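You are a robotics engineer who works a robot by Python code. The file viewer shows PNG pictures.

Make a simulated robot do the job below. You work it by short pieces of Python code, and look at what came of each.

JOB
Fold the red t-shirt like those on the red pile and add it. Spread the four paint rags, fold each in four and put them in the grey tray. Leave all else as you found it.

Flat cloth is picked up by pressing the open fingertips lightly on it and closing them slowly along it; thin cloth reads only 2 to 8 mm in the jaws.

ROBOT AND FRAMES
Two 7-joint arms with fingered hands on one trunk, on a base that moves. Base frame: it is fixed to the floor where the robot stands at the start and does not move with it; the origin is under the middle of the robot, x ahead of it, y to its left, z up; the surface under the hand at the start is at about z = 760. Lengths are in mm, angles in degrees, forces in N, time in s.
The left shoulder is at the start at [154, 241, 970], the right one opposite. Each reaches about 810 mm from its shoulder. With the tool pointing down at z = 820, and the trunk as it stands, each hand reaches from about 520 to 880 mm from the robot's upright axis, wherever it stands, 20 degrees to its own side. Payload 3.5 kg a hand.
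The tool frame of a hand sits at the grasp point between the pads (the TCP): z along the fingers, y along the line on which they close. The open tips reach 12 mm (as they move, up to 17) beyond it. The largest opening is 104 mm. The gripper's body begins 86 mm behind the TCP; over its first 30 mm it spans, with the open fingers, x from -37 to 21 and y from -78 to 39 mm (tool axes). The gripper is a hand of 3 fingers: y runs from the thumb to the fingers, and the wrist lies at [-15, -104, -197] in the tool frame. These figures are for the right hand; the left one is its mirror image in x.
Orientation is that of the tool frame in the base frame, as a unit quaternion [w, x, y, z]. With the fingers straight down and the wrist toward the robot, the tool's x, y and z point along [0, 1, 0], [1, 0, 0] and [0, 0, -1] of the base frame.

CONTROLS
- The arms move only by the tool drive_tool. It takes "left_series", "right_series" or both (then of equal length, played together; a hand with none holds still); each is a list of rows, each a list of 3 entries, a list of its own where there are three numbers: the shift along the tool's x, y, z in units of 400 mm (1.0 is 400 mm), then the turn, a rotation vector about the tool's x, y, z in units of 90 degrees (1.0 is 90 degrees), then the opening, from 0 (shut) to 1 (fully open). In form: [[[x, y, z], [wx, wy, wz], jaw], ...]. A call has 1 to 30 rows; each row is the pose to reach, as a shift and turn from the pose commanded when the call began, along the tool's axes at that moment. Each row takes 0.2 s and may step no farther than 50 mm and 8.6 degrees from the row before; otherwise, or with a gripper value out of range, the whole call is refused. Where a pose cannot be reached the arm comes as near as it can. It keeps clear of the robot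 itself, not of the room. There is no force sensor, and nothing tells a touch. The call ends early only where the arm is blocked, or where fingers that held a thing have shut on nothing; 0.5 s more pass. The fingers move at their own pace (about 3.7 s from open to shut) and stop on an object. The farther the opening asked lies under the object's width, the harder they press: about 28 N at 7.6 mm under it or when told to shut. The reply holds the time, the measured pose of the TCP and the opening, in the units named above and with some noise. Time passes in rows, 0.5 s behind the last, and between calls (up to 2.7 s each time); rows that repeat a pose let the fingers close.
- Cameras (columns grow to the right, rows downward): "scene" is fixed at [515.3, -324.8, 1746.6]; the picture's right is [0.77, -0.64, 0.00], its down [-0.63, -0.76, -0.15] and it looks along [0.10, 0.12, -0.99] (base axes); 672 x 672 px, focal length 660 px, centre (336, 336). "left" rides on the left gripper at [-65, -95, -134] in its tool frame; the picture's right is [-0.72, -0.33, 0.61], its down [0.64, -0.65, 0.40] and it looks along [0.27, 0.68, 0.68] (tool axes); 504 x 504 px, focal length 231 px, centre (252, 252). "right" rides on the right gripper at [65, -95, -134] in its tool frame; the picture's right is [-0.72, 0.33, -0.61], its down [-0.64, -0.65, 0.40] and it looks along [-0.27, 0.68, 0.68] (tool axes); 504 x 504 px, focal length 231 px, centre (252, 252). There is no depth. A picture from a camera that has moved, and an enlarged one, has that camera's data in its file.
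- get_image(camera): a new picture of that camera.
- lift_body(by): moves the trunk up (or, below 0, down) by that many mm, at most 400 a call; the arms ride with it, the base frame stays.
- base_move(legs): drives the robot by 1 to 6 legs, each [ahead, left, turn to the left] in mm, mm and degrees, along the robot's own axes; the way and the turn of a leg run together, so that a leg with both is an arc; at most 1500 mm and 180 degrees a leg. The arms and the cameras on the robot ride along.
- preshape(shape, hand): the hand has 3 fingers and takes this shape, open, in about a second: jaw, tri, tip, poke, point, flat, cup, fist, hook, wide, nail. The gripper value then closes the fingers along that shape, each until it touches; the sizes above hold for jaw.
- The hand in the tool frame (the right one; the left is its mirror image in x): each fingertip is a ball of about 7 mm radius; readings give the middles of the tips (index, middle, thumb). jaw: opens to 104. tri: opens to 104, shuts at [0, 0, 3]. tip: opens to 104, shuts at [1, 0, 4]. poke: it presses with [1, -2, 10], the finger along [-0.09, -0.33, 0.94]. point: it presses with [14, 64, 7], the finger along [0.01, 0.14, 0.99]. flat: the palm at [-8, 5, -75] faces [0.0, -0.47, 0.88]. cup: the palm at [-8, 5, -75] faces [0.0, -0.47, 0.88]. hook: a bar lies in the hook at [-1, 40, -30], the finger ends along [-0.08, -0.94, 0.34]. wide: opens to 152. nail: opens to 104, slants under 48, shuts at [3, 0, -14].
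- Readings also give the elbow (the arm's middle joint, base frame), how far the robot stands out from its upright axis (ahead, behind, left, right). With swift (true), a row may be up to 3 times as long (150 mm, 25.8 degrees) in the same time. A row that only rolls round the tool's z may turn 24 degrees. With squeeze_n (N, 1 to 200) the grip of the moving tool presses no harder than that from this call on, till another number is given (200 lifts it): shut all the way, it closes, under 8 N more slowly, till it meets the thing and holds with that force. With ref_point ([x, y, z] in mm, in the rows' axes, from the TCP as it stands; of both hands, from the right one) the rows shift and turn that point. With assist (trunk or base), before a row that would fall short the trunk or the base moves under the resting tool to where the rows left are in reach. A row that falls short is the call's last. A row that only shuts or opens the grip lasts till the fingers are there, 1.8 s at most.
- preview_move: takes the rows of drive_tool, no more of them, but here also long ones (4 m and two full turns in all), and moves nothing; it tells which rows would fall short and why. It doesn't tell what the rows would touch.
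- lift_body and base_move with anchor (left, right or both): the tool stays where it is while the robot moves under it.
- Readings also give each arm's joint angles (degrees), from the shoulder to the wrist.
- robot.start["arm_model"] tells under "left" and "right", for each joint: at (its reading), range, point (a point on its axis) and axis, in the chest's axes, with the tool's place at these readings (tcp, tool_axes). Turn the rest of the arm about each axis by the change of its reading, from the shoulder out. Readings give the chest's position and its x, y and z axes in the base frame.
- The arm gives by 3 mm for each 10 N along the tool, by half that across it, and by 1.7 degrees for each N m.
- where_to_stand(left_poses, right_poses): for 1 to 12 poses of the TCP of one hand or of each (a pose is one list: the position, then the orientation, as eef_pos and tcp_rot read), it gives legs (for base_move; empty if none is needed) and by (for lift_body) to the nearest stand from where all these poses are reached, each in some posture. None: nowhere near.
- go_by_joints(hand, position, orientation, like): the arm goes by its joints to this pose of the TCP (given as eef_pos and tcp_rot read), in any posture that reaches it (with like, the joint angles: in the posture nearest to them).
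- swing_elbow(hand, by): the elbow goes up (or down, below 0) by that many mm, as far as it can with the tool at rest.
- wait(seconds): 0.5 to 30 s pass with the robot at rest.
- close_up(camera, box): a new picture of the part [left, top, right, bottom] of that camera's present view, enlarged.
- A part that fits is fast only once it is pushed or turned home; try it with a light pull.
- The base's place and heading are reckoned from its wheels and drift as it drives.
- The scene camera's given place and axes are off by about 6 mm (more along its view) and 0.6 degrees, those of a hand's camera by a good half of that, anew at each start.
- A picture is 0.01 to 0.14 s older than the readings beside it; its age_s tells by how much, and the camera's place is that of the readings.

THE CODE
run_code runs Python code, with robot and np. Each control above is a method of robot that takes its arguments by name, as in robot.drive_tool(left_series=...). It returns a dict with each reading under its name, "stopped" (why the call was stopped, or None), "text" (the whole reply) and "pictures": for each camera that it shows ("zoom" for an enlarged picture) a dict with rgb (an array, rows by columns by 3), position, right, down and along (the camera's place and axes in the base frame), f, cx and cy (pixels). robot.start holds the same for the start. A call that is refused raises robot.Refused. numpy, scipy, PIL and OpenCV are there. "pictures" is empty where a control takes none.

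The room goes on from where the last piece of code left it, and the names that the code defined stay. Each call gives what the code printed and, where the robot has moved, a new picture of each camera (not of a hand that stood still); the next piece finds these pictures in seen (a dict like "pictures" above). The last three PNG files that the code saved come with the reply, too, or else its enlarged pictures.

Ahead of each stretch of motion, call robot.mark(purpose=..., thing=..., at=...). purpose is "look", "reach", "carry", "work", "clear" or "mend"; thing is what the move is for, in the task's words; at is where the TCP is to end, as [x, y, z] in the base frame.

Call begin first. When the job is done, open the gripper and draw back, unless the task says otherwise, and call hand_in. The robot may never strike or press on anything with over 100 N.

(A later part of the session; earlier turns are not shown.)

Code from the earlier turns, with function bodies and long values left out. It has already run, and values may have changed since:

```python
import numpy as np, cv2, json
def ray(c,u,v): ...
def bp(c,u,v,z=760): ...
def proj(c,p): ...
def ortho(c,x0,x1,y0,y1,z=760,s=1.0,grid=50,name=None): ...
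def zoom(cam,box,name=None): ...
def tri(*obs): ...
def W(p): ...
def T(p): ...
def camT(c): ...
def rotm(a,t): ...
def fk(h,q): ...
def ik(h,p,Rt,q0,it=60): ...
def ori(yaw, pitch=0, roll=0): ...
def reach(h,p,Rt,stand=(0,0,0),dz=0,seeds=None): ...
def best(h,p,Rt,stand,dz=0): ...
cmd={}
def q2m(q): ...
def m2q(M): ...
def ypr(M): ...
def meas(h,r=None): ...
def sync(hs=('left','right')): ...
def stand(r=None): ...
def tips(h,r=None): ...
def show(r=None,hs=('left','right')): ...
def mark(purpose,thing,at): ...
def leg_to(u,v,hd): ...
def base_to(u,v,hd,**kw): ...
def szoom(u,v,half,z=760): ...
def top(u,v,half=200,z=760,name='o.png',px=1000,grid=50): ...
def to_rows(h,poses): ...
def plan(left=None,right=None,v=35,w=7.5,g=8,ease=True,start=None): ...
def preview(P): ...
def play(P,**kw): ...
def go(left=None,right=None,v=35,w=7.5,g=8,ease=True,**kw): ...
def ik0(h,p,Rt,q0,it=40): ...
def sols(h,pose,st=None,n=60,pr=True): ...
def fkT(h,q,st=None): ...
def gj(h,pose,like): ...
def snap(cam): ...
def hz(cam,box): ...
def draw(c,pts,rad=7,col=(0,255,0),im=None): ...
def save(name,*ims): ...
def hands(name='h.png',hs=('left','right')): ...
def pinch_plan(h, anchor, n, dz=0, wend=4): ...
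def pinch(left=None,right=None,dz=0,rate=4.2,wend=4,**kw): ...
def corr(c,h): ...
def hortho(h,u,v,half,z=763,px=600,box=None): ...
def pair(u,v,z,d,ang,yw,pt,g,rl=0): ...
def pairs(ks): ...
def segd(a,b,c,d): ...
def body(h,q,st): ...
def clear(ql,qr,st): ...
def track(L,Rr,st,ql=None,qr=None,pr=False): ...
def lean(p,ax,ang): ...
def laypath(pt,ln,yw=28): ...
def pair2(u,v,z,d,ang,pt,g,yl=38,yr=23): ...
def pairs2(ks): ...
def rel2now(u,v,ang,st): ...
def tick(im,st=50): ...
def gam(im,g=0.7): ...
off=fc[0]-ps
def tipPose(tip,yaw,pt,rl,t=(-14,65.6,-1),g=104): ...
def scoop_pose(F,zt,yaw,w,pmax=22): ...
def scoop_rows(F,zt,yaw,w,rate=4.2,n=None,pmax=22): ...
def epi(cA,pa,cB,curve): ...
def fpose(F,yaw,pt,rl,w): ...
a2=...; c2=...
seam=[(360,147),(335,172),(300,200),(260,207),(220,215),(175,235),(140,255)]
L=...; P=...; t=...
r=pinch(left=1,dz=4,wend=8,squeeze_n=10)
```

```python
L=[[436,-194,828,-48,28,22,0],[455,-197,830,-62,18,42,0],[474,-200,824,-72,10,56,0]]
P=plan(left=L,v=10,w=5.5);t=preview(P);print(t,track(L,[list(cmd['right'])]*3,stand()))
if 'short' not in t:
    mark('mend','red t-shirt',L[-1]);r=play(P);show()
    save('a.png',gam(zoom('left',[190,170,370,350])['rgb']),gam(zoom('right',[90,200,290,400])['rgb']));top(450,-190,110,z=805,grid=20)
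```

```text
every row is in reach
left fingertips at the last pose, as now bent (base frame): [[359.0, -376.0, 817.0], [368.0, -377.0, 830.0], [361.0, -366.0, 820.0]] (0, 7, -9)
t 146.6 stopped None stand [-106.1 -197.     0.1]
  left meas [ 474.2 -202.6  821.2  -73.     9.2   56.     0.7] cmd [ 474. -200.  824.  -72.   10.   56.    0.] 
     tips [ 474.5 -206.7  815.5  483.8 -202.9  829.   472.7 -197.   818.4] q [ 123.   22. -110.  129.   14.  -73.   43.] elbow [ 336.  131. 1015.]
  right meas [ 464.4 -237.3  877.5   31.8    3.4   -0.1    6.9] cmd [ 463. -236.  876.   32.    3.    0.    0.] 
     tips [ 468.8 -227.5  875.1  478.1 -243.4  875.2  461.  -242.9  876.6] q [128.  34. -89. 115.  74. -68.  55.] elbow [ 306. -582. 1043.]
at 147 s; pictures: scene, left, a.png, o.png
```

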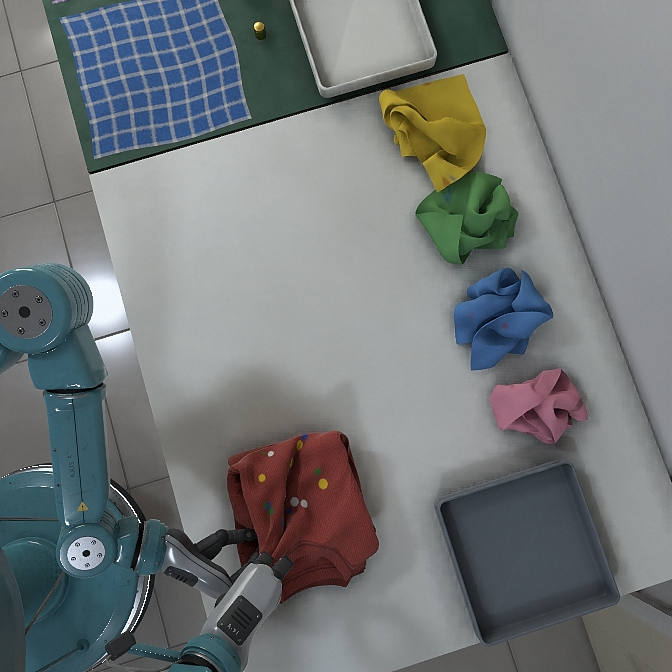

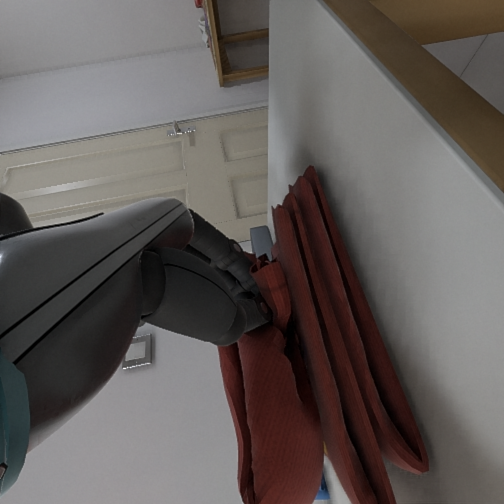

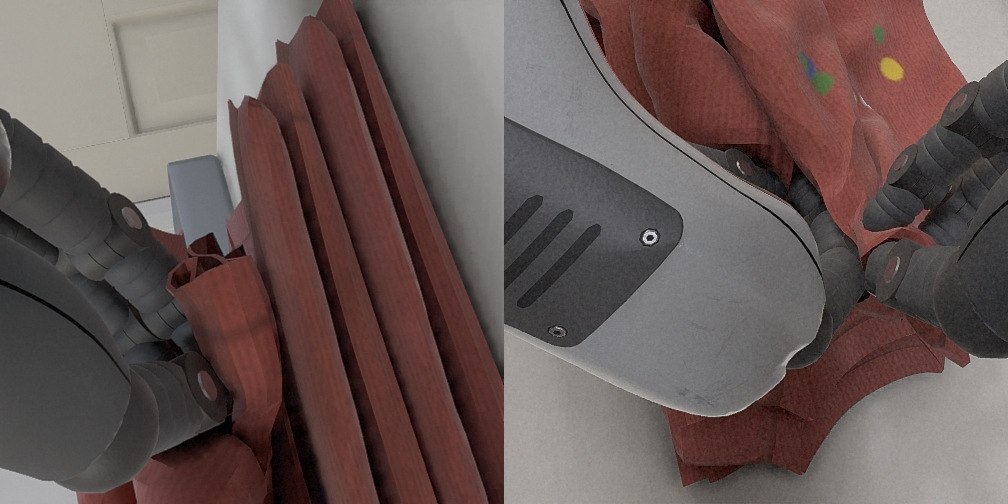

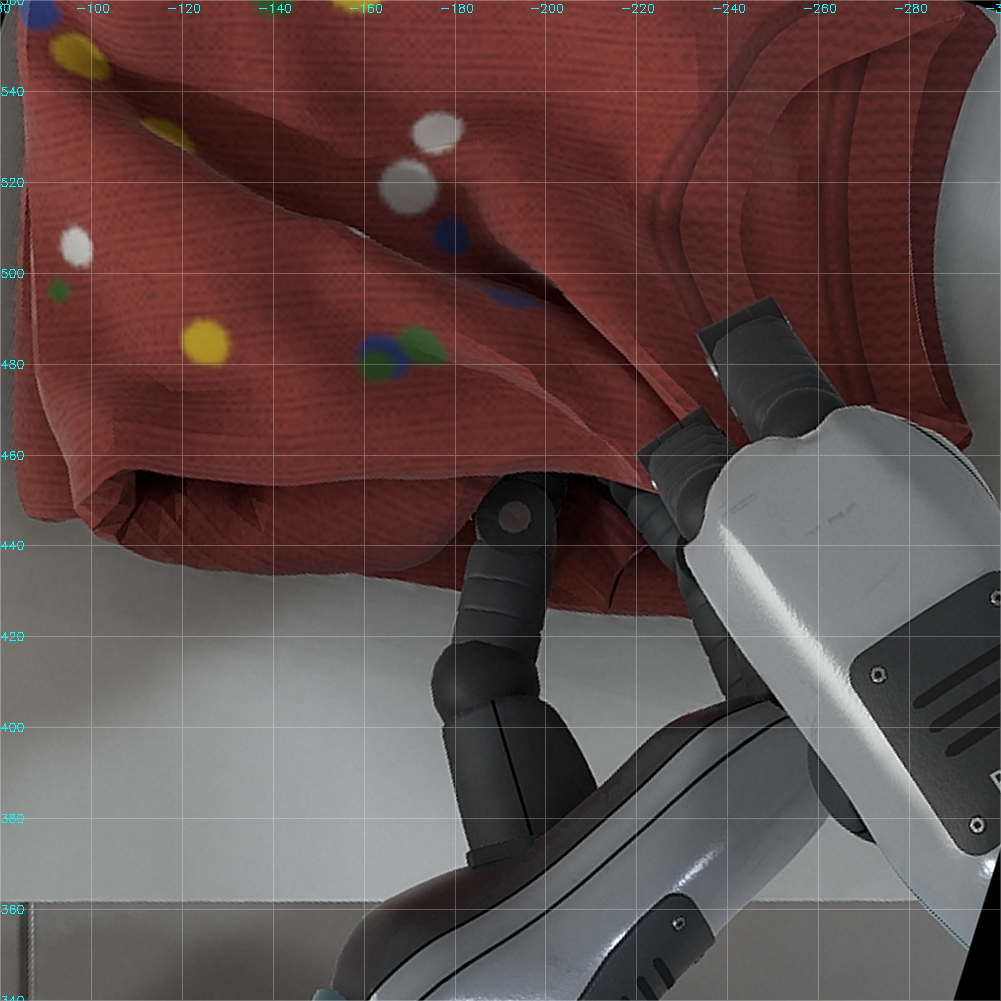

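```python
L=[[472,-192,824,-73,9,56,14],[440,-186,834,-74,7,54,18],[392,-165,850,-78,3,40,20]]
P=plan(left=L,v=12,w=5.5,g=5);t=preview(P);print(t,track(L,[list(cmd['right'])]*3,stand()))
if 'short' not in t:
    mark('clear','red t-shirt',L[-1]);r=play(P);show()
    save('a.png',gam(zoom('left',[170,200,370,400])['rgb']),gam(zoom('right',[110,160,340,390])['rgb']));top(505,-200,140,z=815)
```

```text
every row is in reach
left fingertips at the last pose, as now bent (base frame): [[295.0, -310.0, 843.0], [308.0, -313.0, 854.0], [300.0, -302.0, 848.0]] (0, 2, -7)
t 149.5 stopped None stand [-106.1 -197.     0.1]
  left meas [ 393.9 -168.4  849.5  -78.5    2.2   40.1   20.2] cmd [ 392. -165.  850.  -78.    3.   40.   20.] 
     tips [ 395.8 -184.7  842.6  408.4 -182.1  854.4  392.3 -150.7  846.5] q [ 136.   34. -103.  141.   46.  -61.   35.] elbow [ 296.  187. 1072.]
  right meas [ 463.  -236.1  876.3   31.9    3.3    0.1    6.4] cmd [ 463. -236.  876.   32.    3.    0.    0.] 
     tips [ 467.3 -226.4  873.9  477.1 -240.4  873.9  458.4 -240.7  874.7] q [128.  34. -89. 115.  74. -68.  55.] elbow [ 307. -581. 1043.]
at 149 s; pictures: scene, left, a.png, o.png
```

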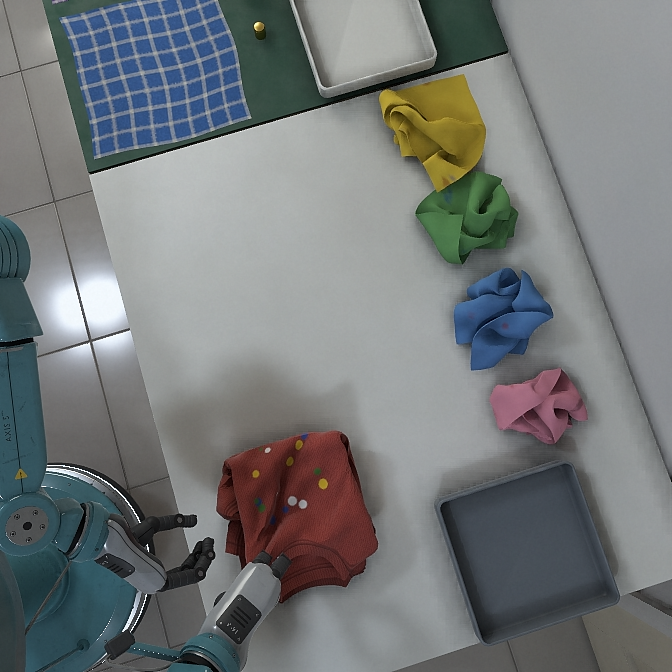

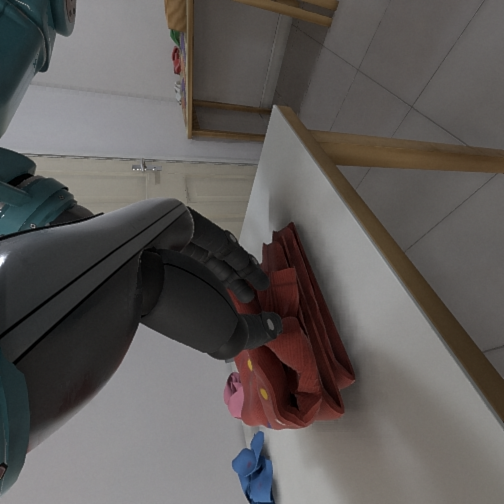

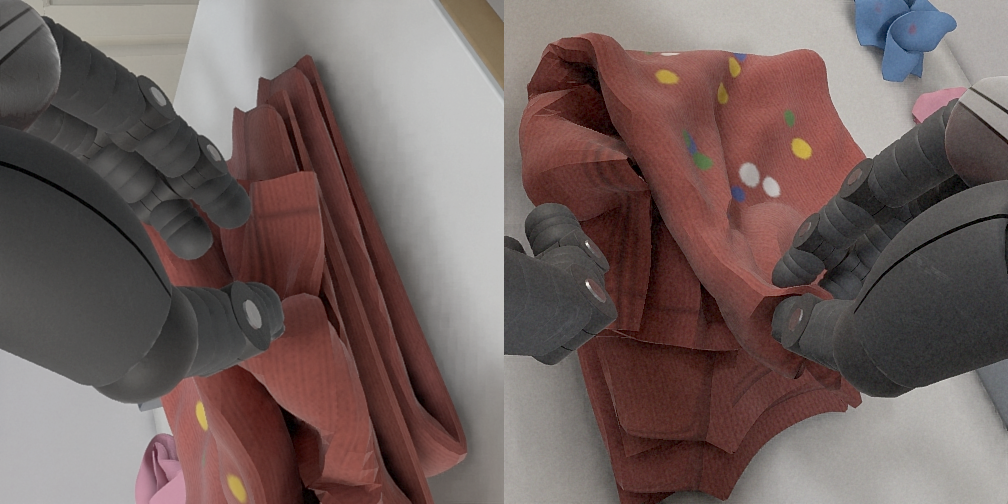

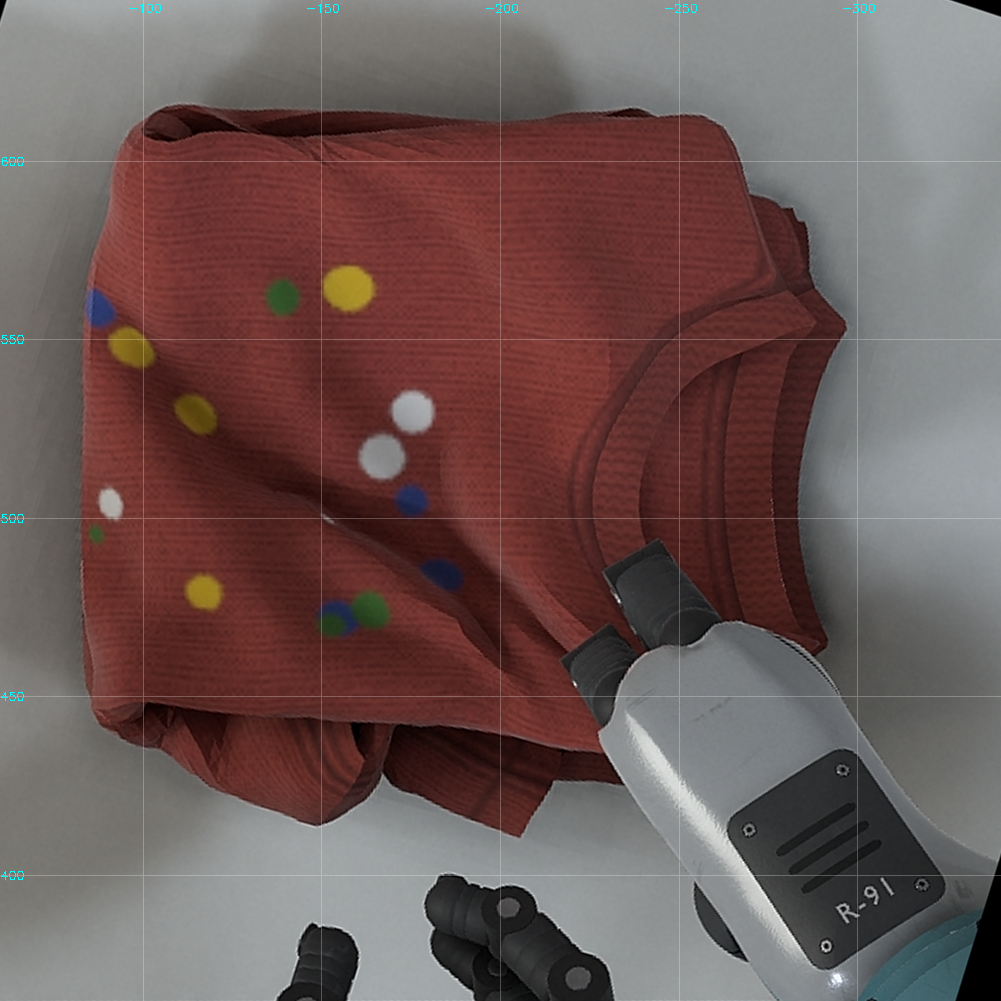

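```python
mark('mend','red t-shirt',[505,-222,902])
r=go(right=[[480,-231,892,36,0,0,0],[508,-222,903,42,-5,0,0]],v=12);show()
b2=corr(hz('right',[60,250,260,450]),'right');c2=szoom(440,-190,45,z=810);c2['position']=c2['position']+off;a2=corr(hz('left',[200,220,360,380]),'left')
save('a.png',tick(gam(b2['rgb'])),tick(gam(a2['rgb'])),tick(gam(c2['rgb'])))
```

```text
t 150.9 stopped None stand [-106.1 -197.     0.1]
  left meas [ 394.4 -168.3  849.1  -78.5    2.2   40.1   20.2] cmd [ 392. -165.  850.  -78.    3.   40.   20.] 
     tips [ 396.3 -184.6  842.2  408.9 -182.   854.   392.8 -150.6  846.1] q [ 136.   33. -103.  141.   46.  -61.   35.] elbow [ 296.  186. 1071.]
  right meas [ 508.  -221.7  902.6   42.    -4.9    0.     6.4] cmd [ 508. -222.  903.   42.   -5.    0.    0.] 
     tips [ 510.3 -211.6  899.   521.5 -224.8  899.3  504.2 -226.6  901.9] q [129.  24. -87.  90.  91. -71.  27.] elbow [ 324. -534. 1054.]
at 151 s; pictures: scene, right, a.png
```

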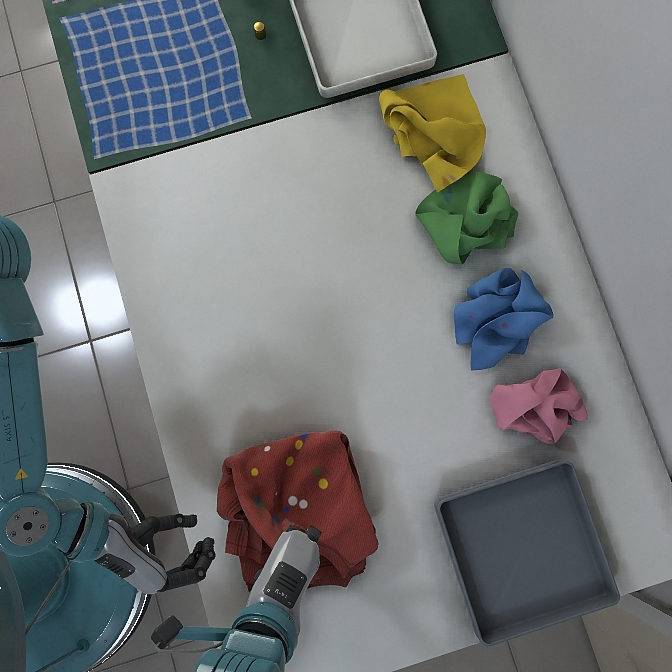

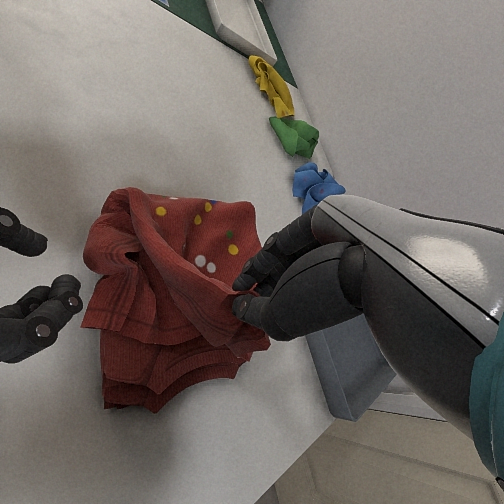

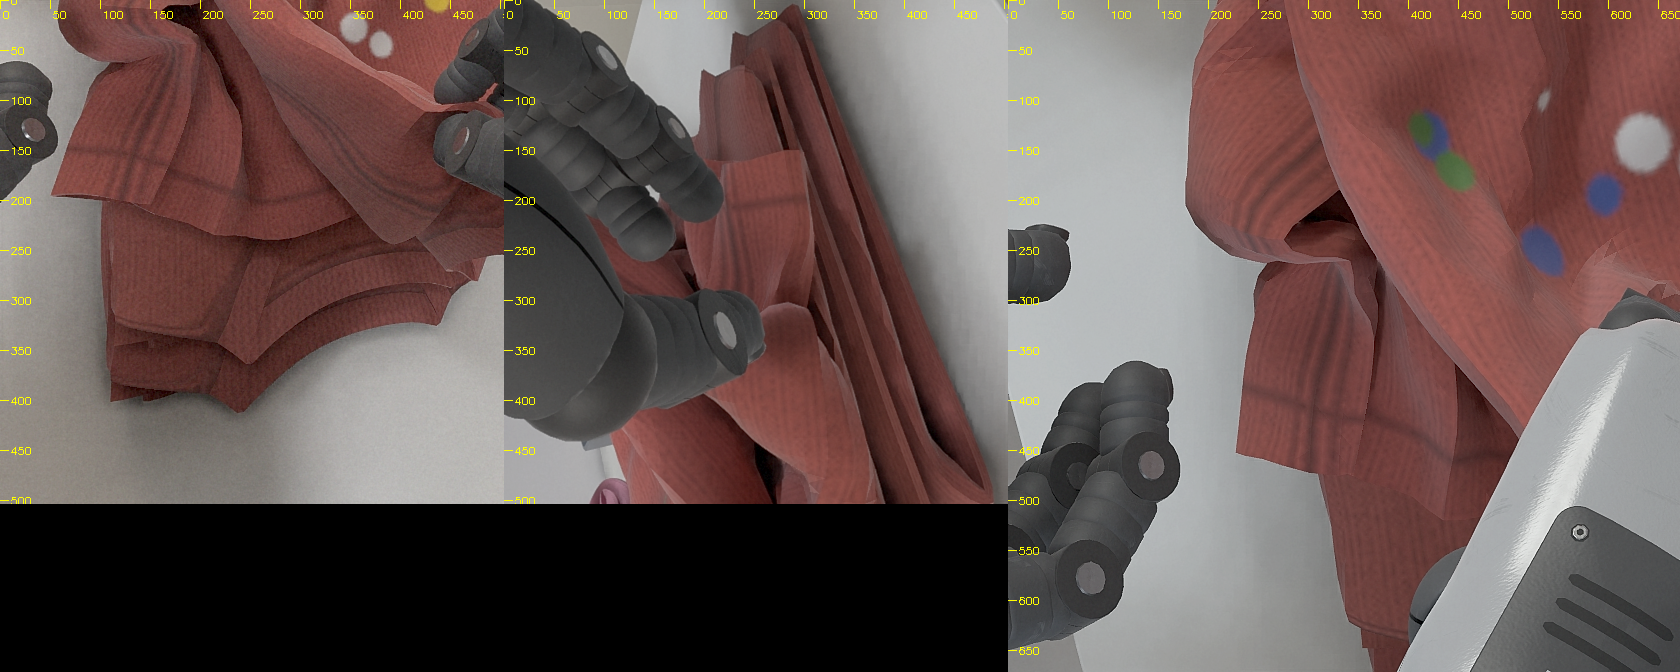

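```python
print('outer',tri((b2,52,196),(a2,297,150),(c2,228,452)))
print('seam end',tri((b2,122,200),(c2,293,466)),tri((b2,128,157),(c2,300,404),(a2,232,203)))
print('flap edge',tri((b2,152,206),(c2,335,474)))
print('ridge',tri((b2,243,236),(c2,440,518)),tri((b2,240,195),(c2,445,455)))
print('seam at pleat',tri((b2,165,65),(c2,335,268)))
print('bulge',bp(c2,180,200,815))
```

```text
outer (array([ 412.4, -205.2,  798.3]), [1.2, 0.4, 1.0])
seam end (array([ 429.4, -211.8,  817. ]), [1.9, 1.9]) (array([ 433.3, -199.7,  814.9]), [0.9, 1.8, 1.6])
flap edge (array([ 437.7, -216.2,  816.5]), [1.7, 1.7])
ridge (array([ 459.8, -232.3,  829.8]), [3.3, 3.3]) (array([ 463.5, -219.8,  821.9]), [2.5, 2.5])
seam at pleat (array([ 449.3, -171. ,  817.3]), [0.3, 0.3])
bulge [ 419.4 -146.4  815. ]
at 151 s; pictures: none, as the robot has not moved
```

```python
def tpose(Tp,yaw,pt,rl,w): return list(np.array(Tp,float)-ori(yaw,pt,rl)@[0,-(max(w,4)/2+7.5),3.2])+[yaw,pt,rl,w]
def scoop2_rows(Tp,zf,yaw,rl,w,rate=4.2,pmin=-24):
    n=int(w//rate);A=[]
    for i in range(0,n+1):
        ww=w*(1-i/n);d=max(ww,6)+15;pt=max(np.degrees(np.arcsin((zf-Tp[2]+0.8)/d)),pmin);A.append(tpose(Tp,yaw,pt,rl,ww))
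    return np.array(A+[A[-1]])
A=scoop2_rows([437,-181,818],811,-90,10,44);print(A[0],A[-1])
up=A[0].copy();up[2]+=26;up[0]-=8
P=plan(left=[up,A[0]],v=11,w=5.5,g=5.5);t=preview(P);print(t,track([up,A[0],A[-1]],[list(cmd['right'])]*3,stand()))
if 'short' not in t:
    mark('mend','red t-shirt',A[-1]);r=play(P);show(hs=('left',));a=gam(zoom('left',[190,230,330,370])['rgb']);save('a.png',a,gam(zoom('right',[60,230,240,410])['rgb']))
```

```text
[ 436.4 -210.7  818.   -90.    -6.    10.    44. ] [ 436.4 -191.   818.2  -90.   -17.2   10.     0. ]
every row is in reach
left fingertips at the last pose, as now bent (base frame): [[311.0, -378.0, 809.0], [325.0, -386.0, 812.0], [329.0, -349.0, 815.0]] (0, 37, 8)
t 153.6 stopped None stand [-106.1 -197.     0.1]
  left meas [ 437.4 -213.6  817.3  -90.8   -6.9    9.4   43.7] cmd [ 436.4 -210.7  818.   -90.    -6.    10.    44. ] 
     tips [ 431.6 -241.6  808.4  448.2 -242.8  811.3  438.5 -184.6  817.5] q [ 129.   22. -101.  100.  105.  -52.  -18.] elbow [ 328.  129. 1051.]
at 154 s; pictures: scene, left, a.png
```

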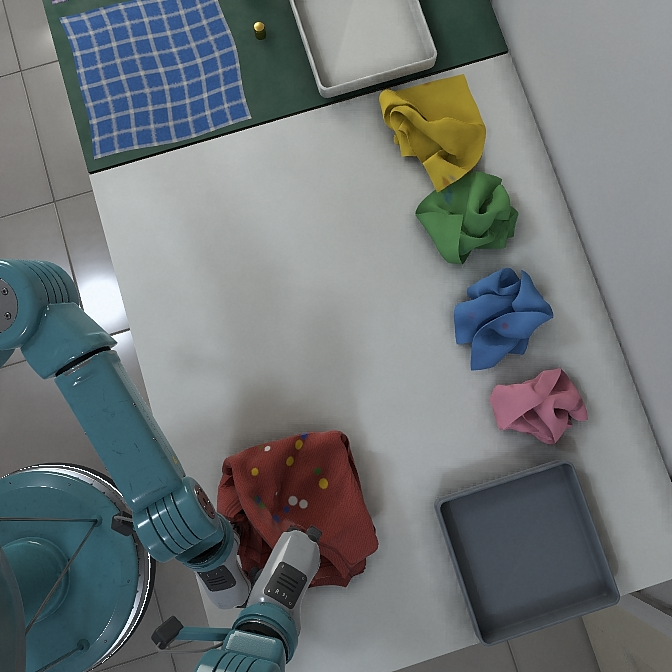

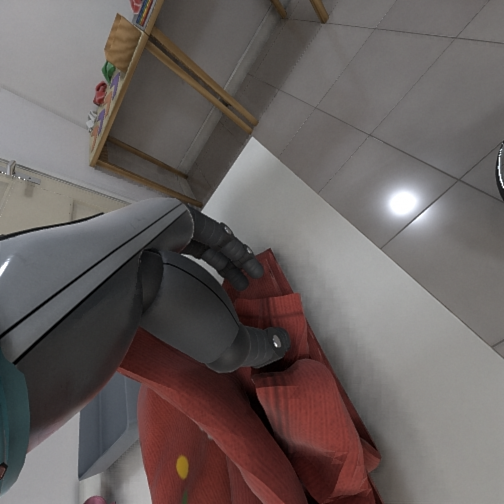

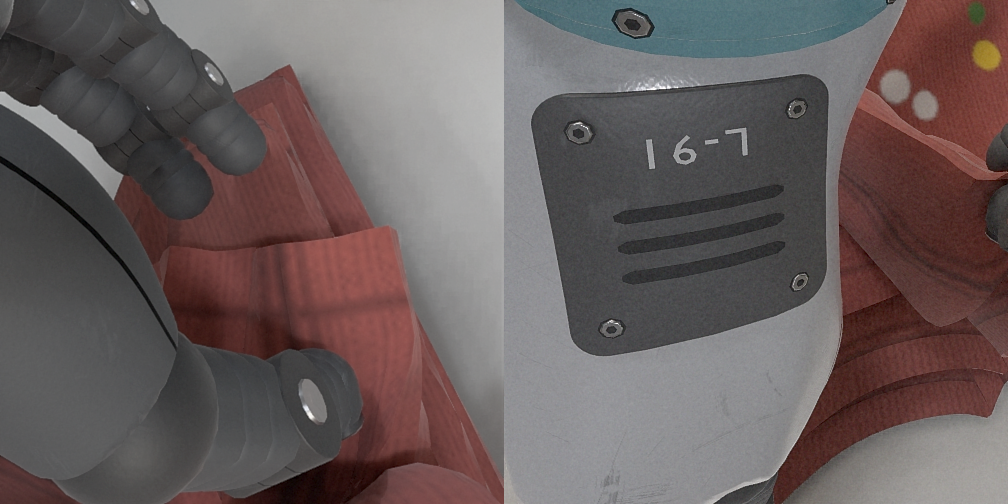

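```python
A=scoop2_rows([437,-180,818],811.5,-90,10,44,pmin=-13)[1:]
r=play({'left':A},squeeze_n=10);show(hs=('left',));a=gam(zoom('left',[190,230,330,370])['rgb']);save('a.png',a)
for e in([462,-222,828,-90,0,35,0],[462,-222,828,-85,5,40,0],[462,-222,828,-80,5,45,0]):
    print(e,track([e],[list(cmd['right'])],stand(),r['left_joint angles'],r['right_joint angles']))
```

```text
t 156.8 stopped None stand [-106.1 -197.     0.1]
  left meas [ 438.2 -193.6  817.4  -90.6  -13.8    9.5    9.2] cmd [ 436.4 -190.   818.9  -90.   -13.    10.     0. ] 
     tips [ 433.6 -201.6  811.   449.8 -203.9  814.5  438.3 -188.7  818. ] q [ 132.   20. -103.   99.  106.  -57.  -19.] elbow [ 326.  122. 1065.]
[462, -222, 828, -90, 0, 35, 0] (0, 27, 34)
[462, -222, 828, -85, 5, 40, 0] (0, 22, 45)
[462, -222, 828, -80, 5, 45, 0] (0, 19, 51)
at 157 s; pictures: scene, left, a.png
```

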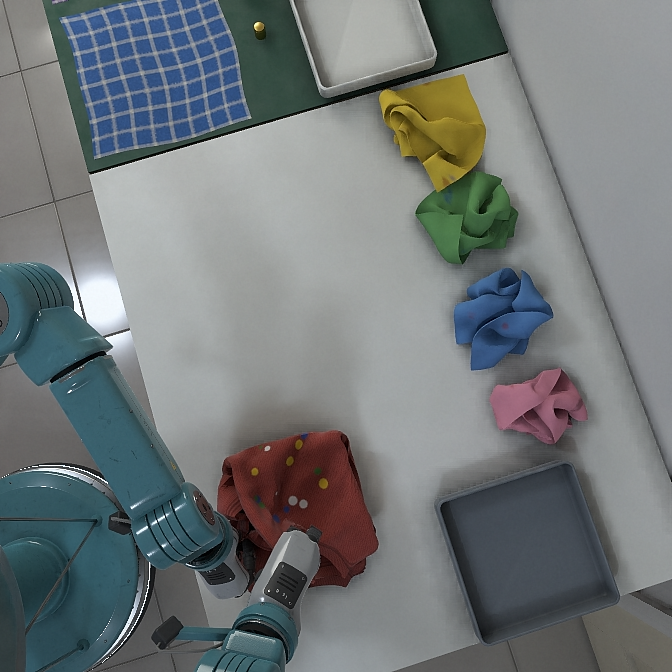

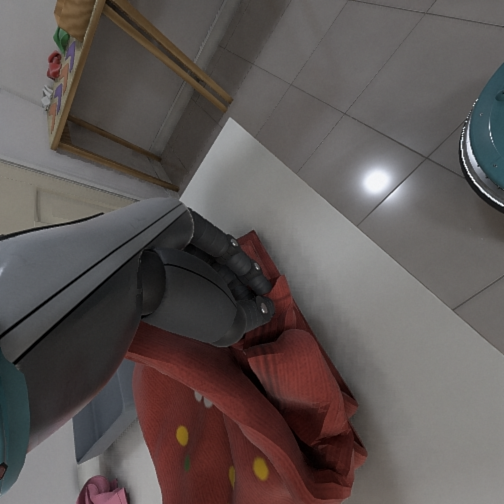

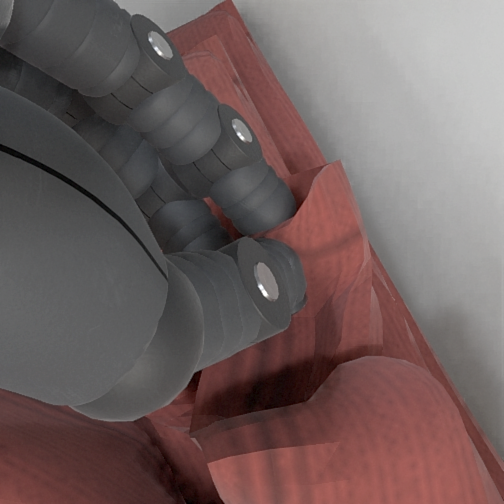

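```python
mark('mend','red t-shirt',[462,-228,828])
r=go(left=[[447,-205,830,-89,-5,24,0],[462,-228,828,-87,5,38,0]],v=9,w=5);show()
save('a.png',gam(zoom('left',[170,230,400,460])['rgb']),gam(zoom('right',[60,170,280,390])['rgb']));top(505,-200,140,z=815)
```

```text
t 159.1 stopped None stand [-106.1 -197.     0.1]
  left meas [ 463.2 -230.8  825.7  -87.7    4.3   37.5    5.8] cmd [ 462. -228.  828.  -87.    5.   38.    0.] 
     tips [ 460.5 -240.2  820.4  473.3 -236.7  831.7  462.3 -226.2  824.6] q [ 128.   27. -104.  120.   49.  -42.   18.] elbow [ 321.  154. 1041.]
  right meas [ 508.4 -222.2  902.9   41.8   -4.9   -0.1    6.4] cmd [ 508. -222.  903.   42.   -5.    0.    0.] 
     tips [ 510.7 -212.1  899.3  521.9 -225.3  899.6  504.6 -227.1  902.2] q [129.  24. -87.  90.  91. -71.  27.] elbow [ 324. -534. 1054.]
at 159 s; pictures: scene, left, a.png, o.png
```

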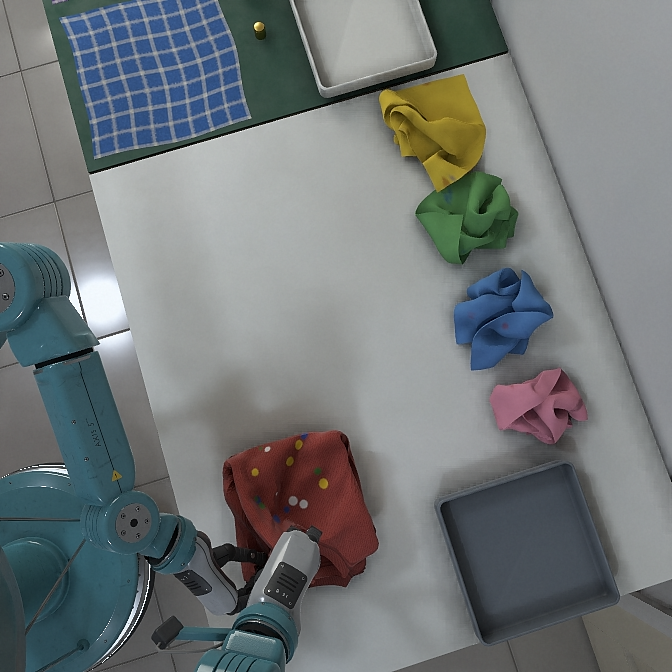

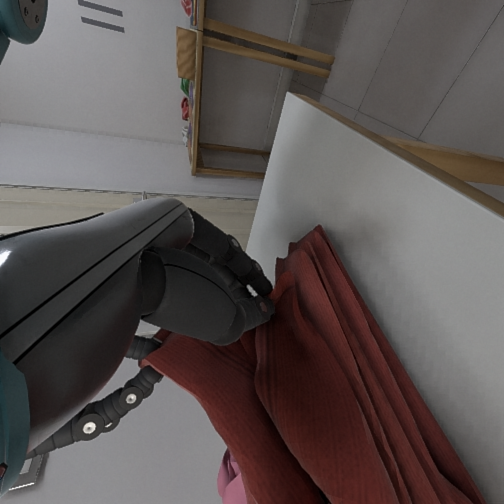

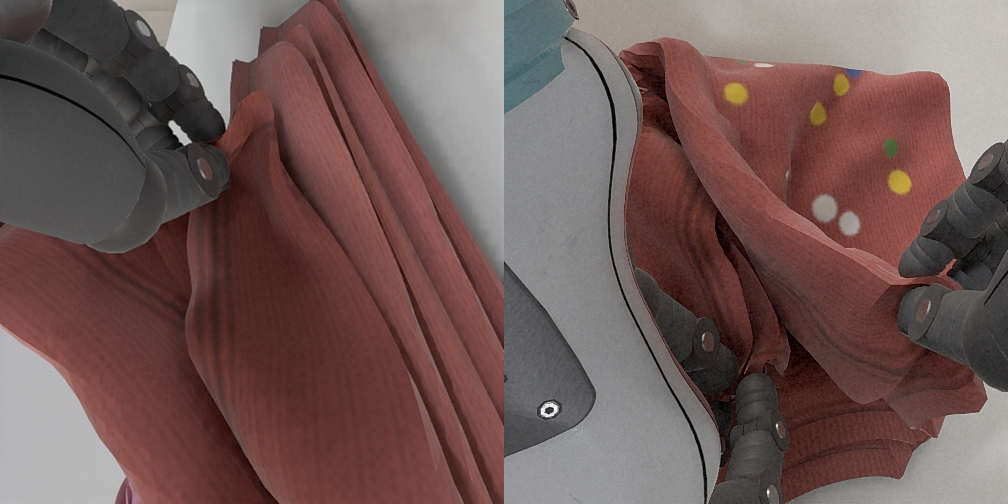

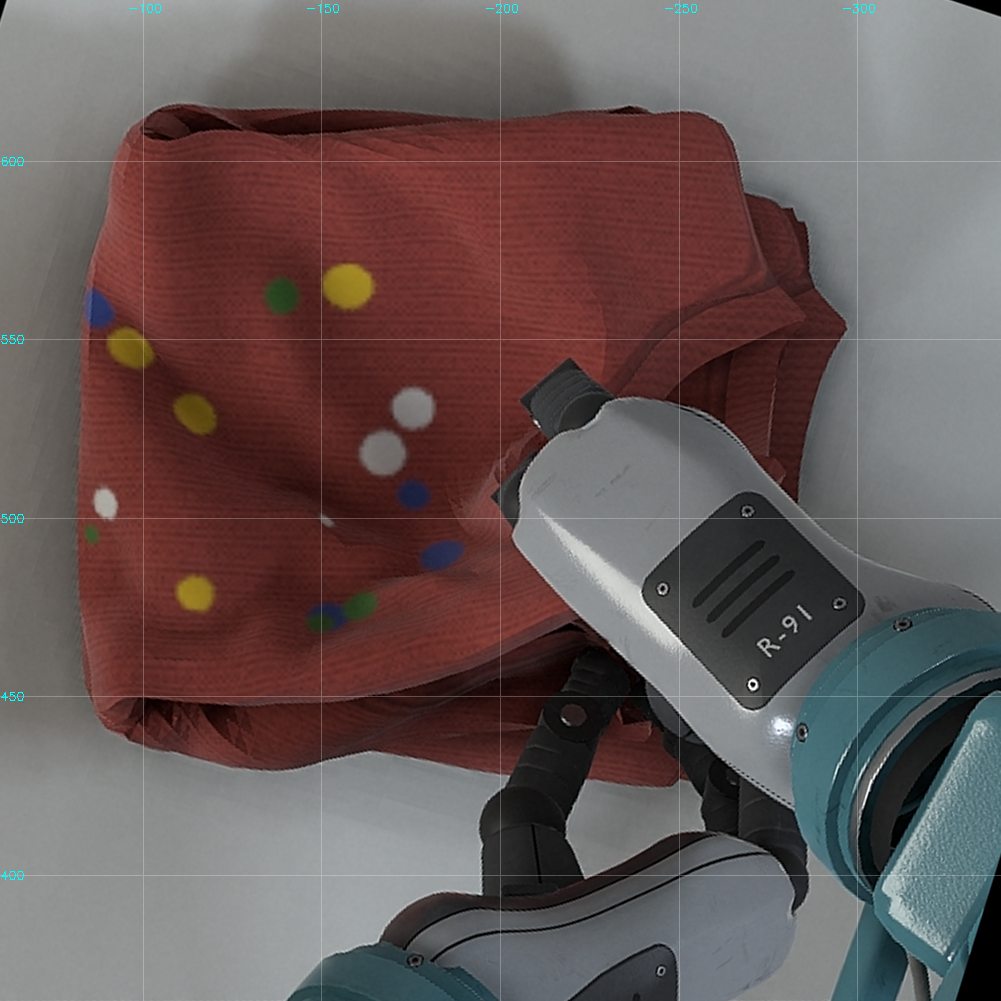

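```python
L=[[462,-238,826,-87,5,38,20],[456,-254,830,-87,5,38,24],[418,-250,858,-85,5,35,26],[392,-150,885,-75,3,22,30]]
P=plan(left=L,v=16,w=6,g=5);t=preview(P);print(t,track(L,[list(cmd['right'])]*4,stand()))
if 'short' not in t:
    mark('clear','red t-shirt',L[-1]);r=play(P);sync(('left',))
    mark('mend','red t-shirt',[438,-250,828])
    r=go(right=[[472,-237,880,36,-4,0,0],[446,-248,846,30,-4,0,0],[436,-252,827,28,-4,0,0]],v=12);show()
    save('a.png',gam(zoom('left',[170,200,400,430])['rgb']),gam(zoom('right',[100,130,340,370])['rgb']));top(505,-200,140,z=815)
```

```text
every row is in reach
left fingertips at the last pose, as now bent (base frame): [[299.0, -302.0, 880.0], [315.0, -302.0, 887.0], [305.0, -289.0, 883.0]] (0, 13, 35)
t 165.8 stopped None stand [-106.1 -197.     0.1]
  left meas [ 394.4 -153.7  884.   -75.7    2.2   21.8   30.8] cmd [ 394.5 -153.5  884.1  -75.7    2.3   21.7   30. ] 
     tips [ 396.  -176.1  879.1  411.2 -171.8  884.6  389.5 -131.   880. ] q [140.  40. -98. 130.  81. -52.  17.] elbow [ 270.  217. 1083.]
  right meas [ 436.4 -252.6  826.7   28.1   -3.7    0.     6.4] cmd [ 436. -252.  827.   28.   -4.    0.    0.] 
     tips [ 441.  -243.3  823.2  448.8 -258.8  823.6  431.5 -256.4  825.9] q [126.  34. -94. 119.  73. -71.  62.] elbow [ 308. -583. 1033.]
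at 168 s; pictures: scene, right, left, a.png, o.png
```

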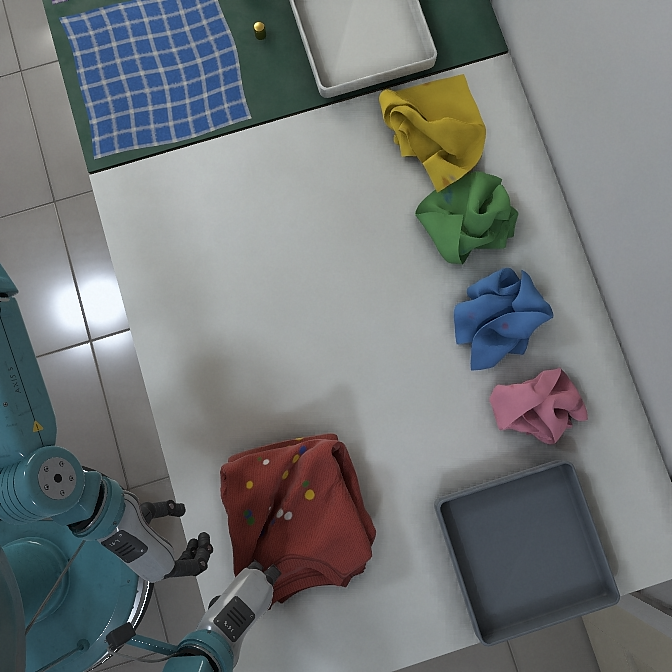

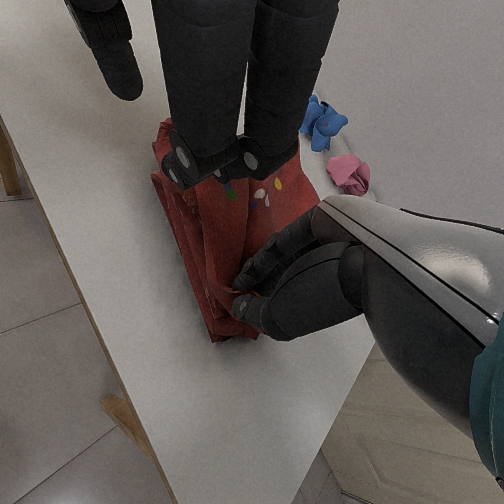

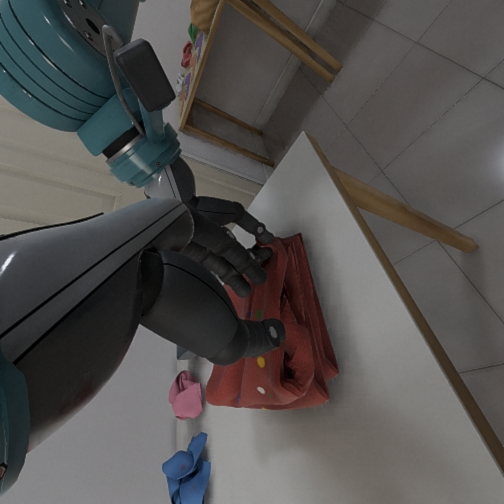

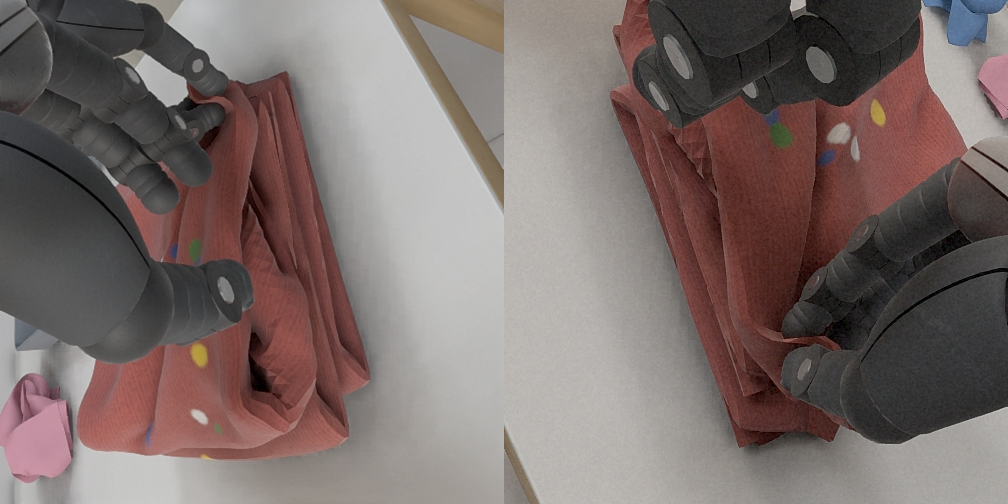

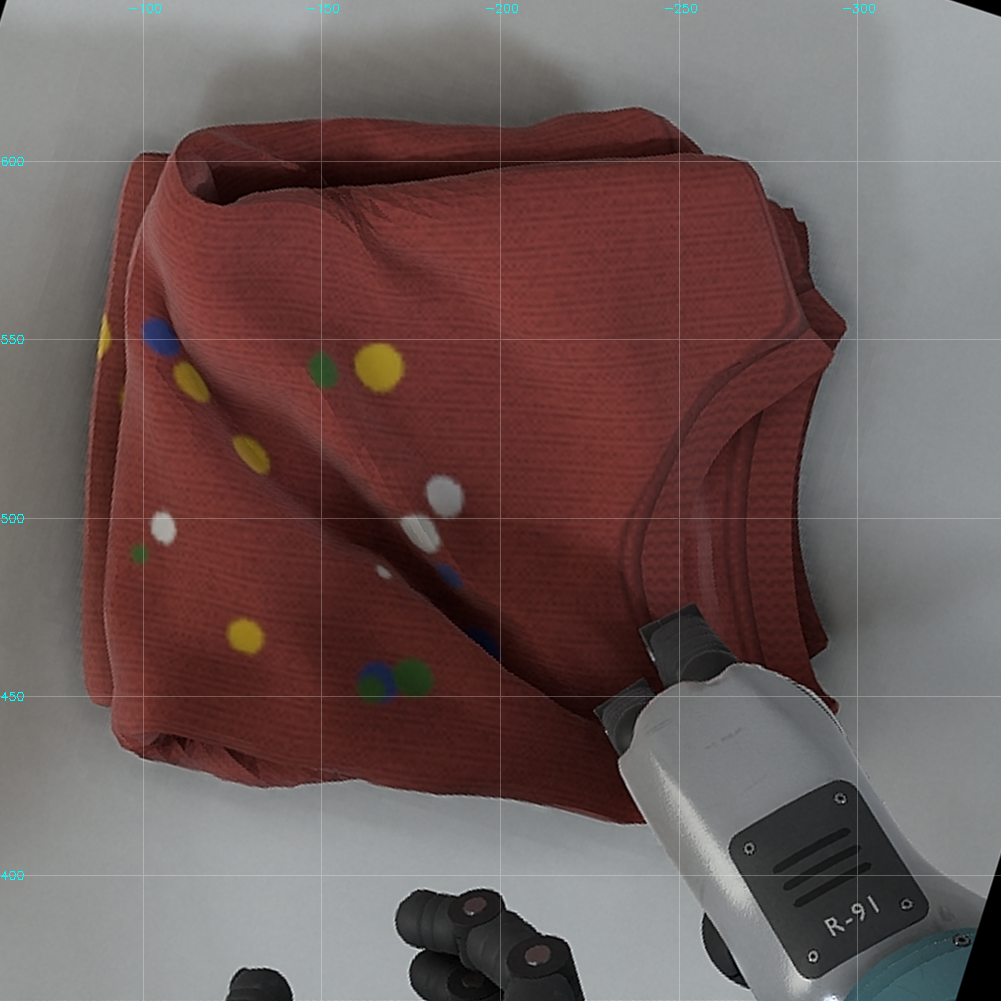

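```python
r=go(right=[[448,-245,826,26,-2,0,0]],v=7)
mark('clear','red t-shirt',[420,-270,880])
r=go(right=[[439,-249,827,26,-2,0,22],[418,-258,831,26,-2,0,26],[405,-290,880,35,0,0,34]],v=14,g=5);show()
save('a.png',gam(zoom('left',[170,200,400,430])['rgb']),gam(zoom('right',[100,130,340,370])['rgb']));top(505,-200,140,z=815)
```

```text
t 171.3 stopped None stand [-106.1 -197.     0.1]
  left meas [ 394.3 -153.6  883.9  -75.7    2.3   21.7   30.8] cmd [ 394.5 -153.5  884.1  -75.7    2.3   21.7   30. ] 
     tips [ 396.  -176.   879.   411.2 -171.7  884.5  389.4 -130.9  879.9] q [140.  40. -98. 130.  81. -52.  17.] elbow [ 270.  217. 1083.]
  right meas [ 405.5 -290.   880.2   35.     0.1   -0.1   33.6] cmd [ 405. -290.  880.   35.    0.    0.   34.] 
     tips [ 422.7 -271.6  875.8  431.  -285.3  876.4  384.5 -304.7  877. ] q [132.  46. -88. 128.  82. -70.  52.] elbow [ 267. -634. 1047.]
at 171 s; pictures: scene, right, a.png, o.png
```

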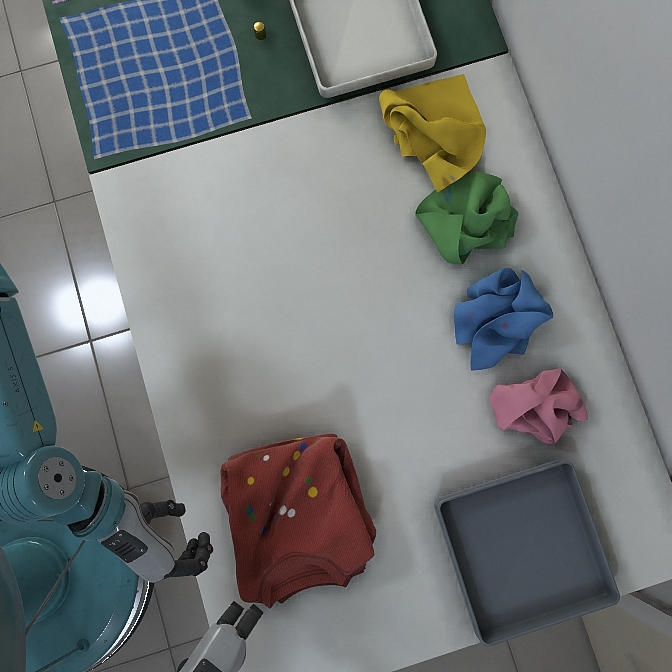

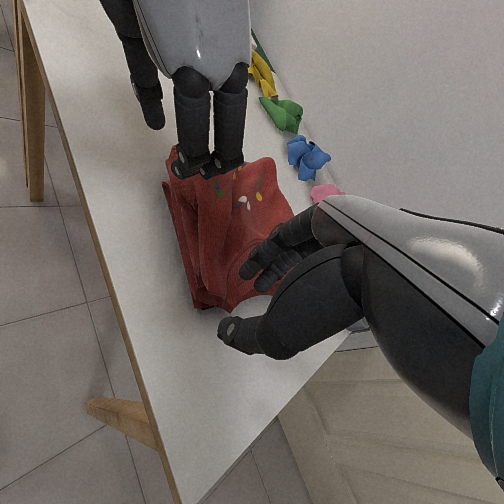

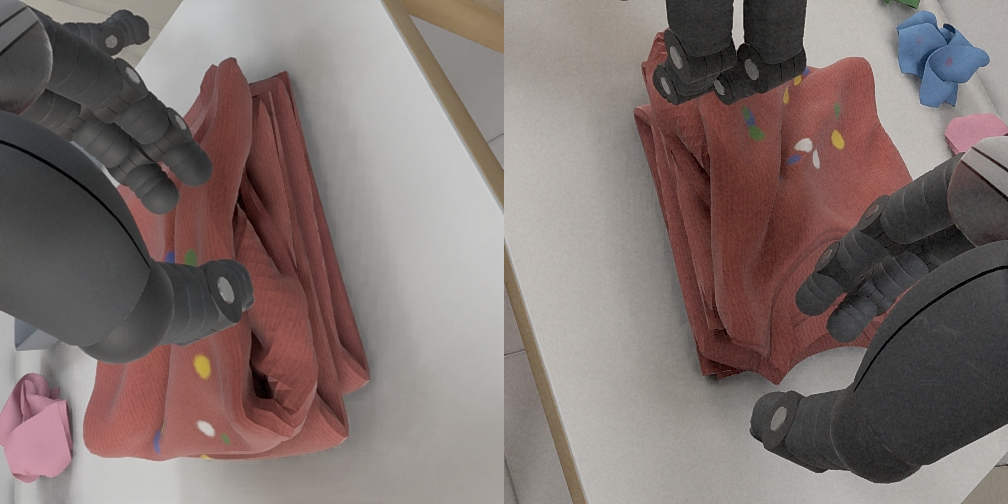

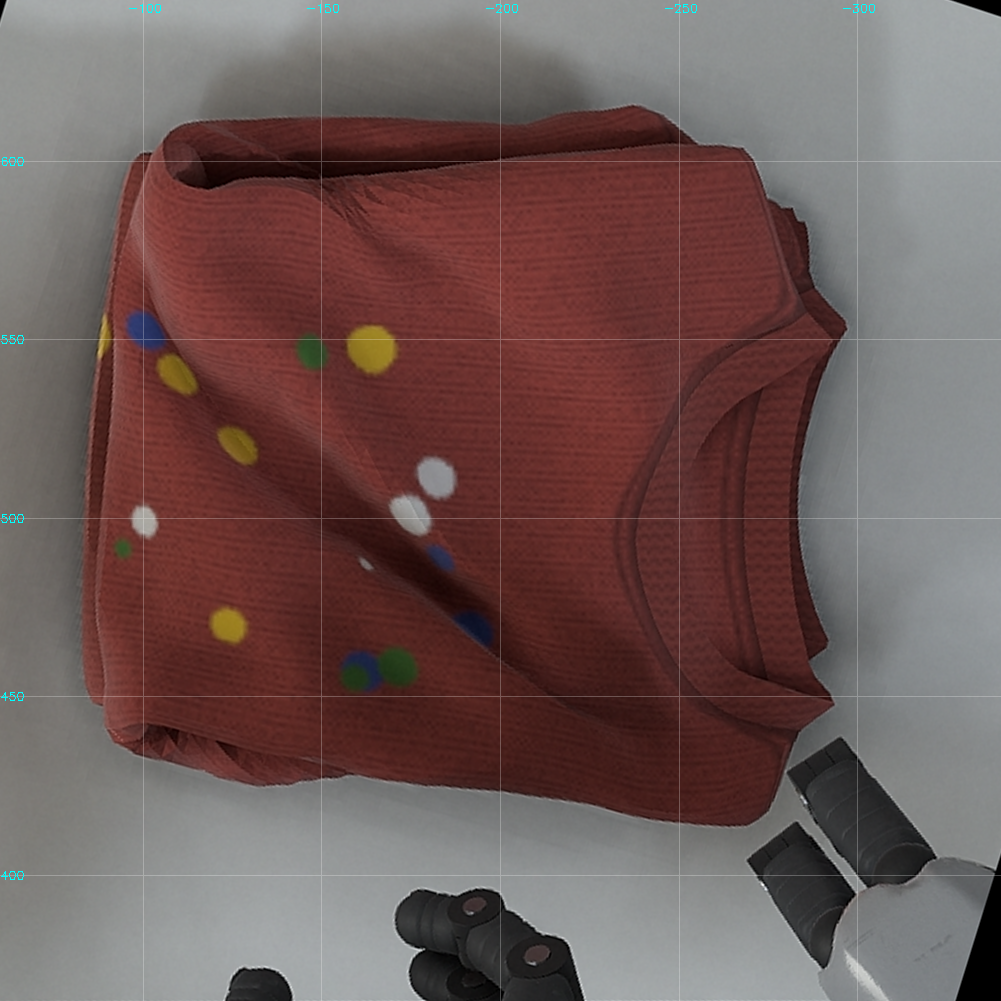

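```python
b2=corr(hz('right',[180,150,300,270]),'right');c2=szoom(505,-160,60,z=830);c2['position']=c2['position']+off;a2=corr(hz('left',[190,310,320,440]),'left')
save('a.png',tick(gam(b2['rgb'])),tick(gam(a2['rgb'])),tick(gam(c2['rgb'])))
```

```text
at 171 s; pictures: a.png
```

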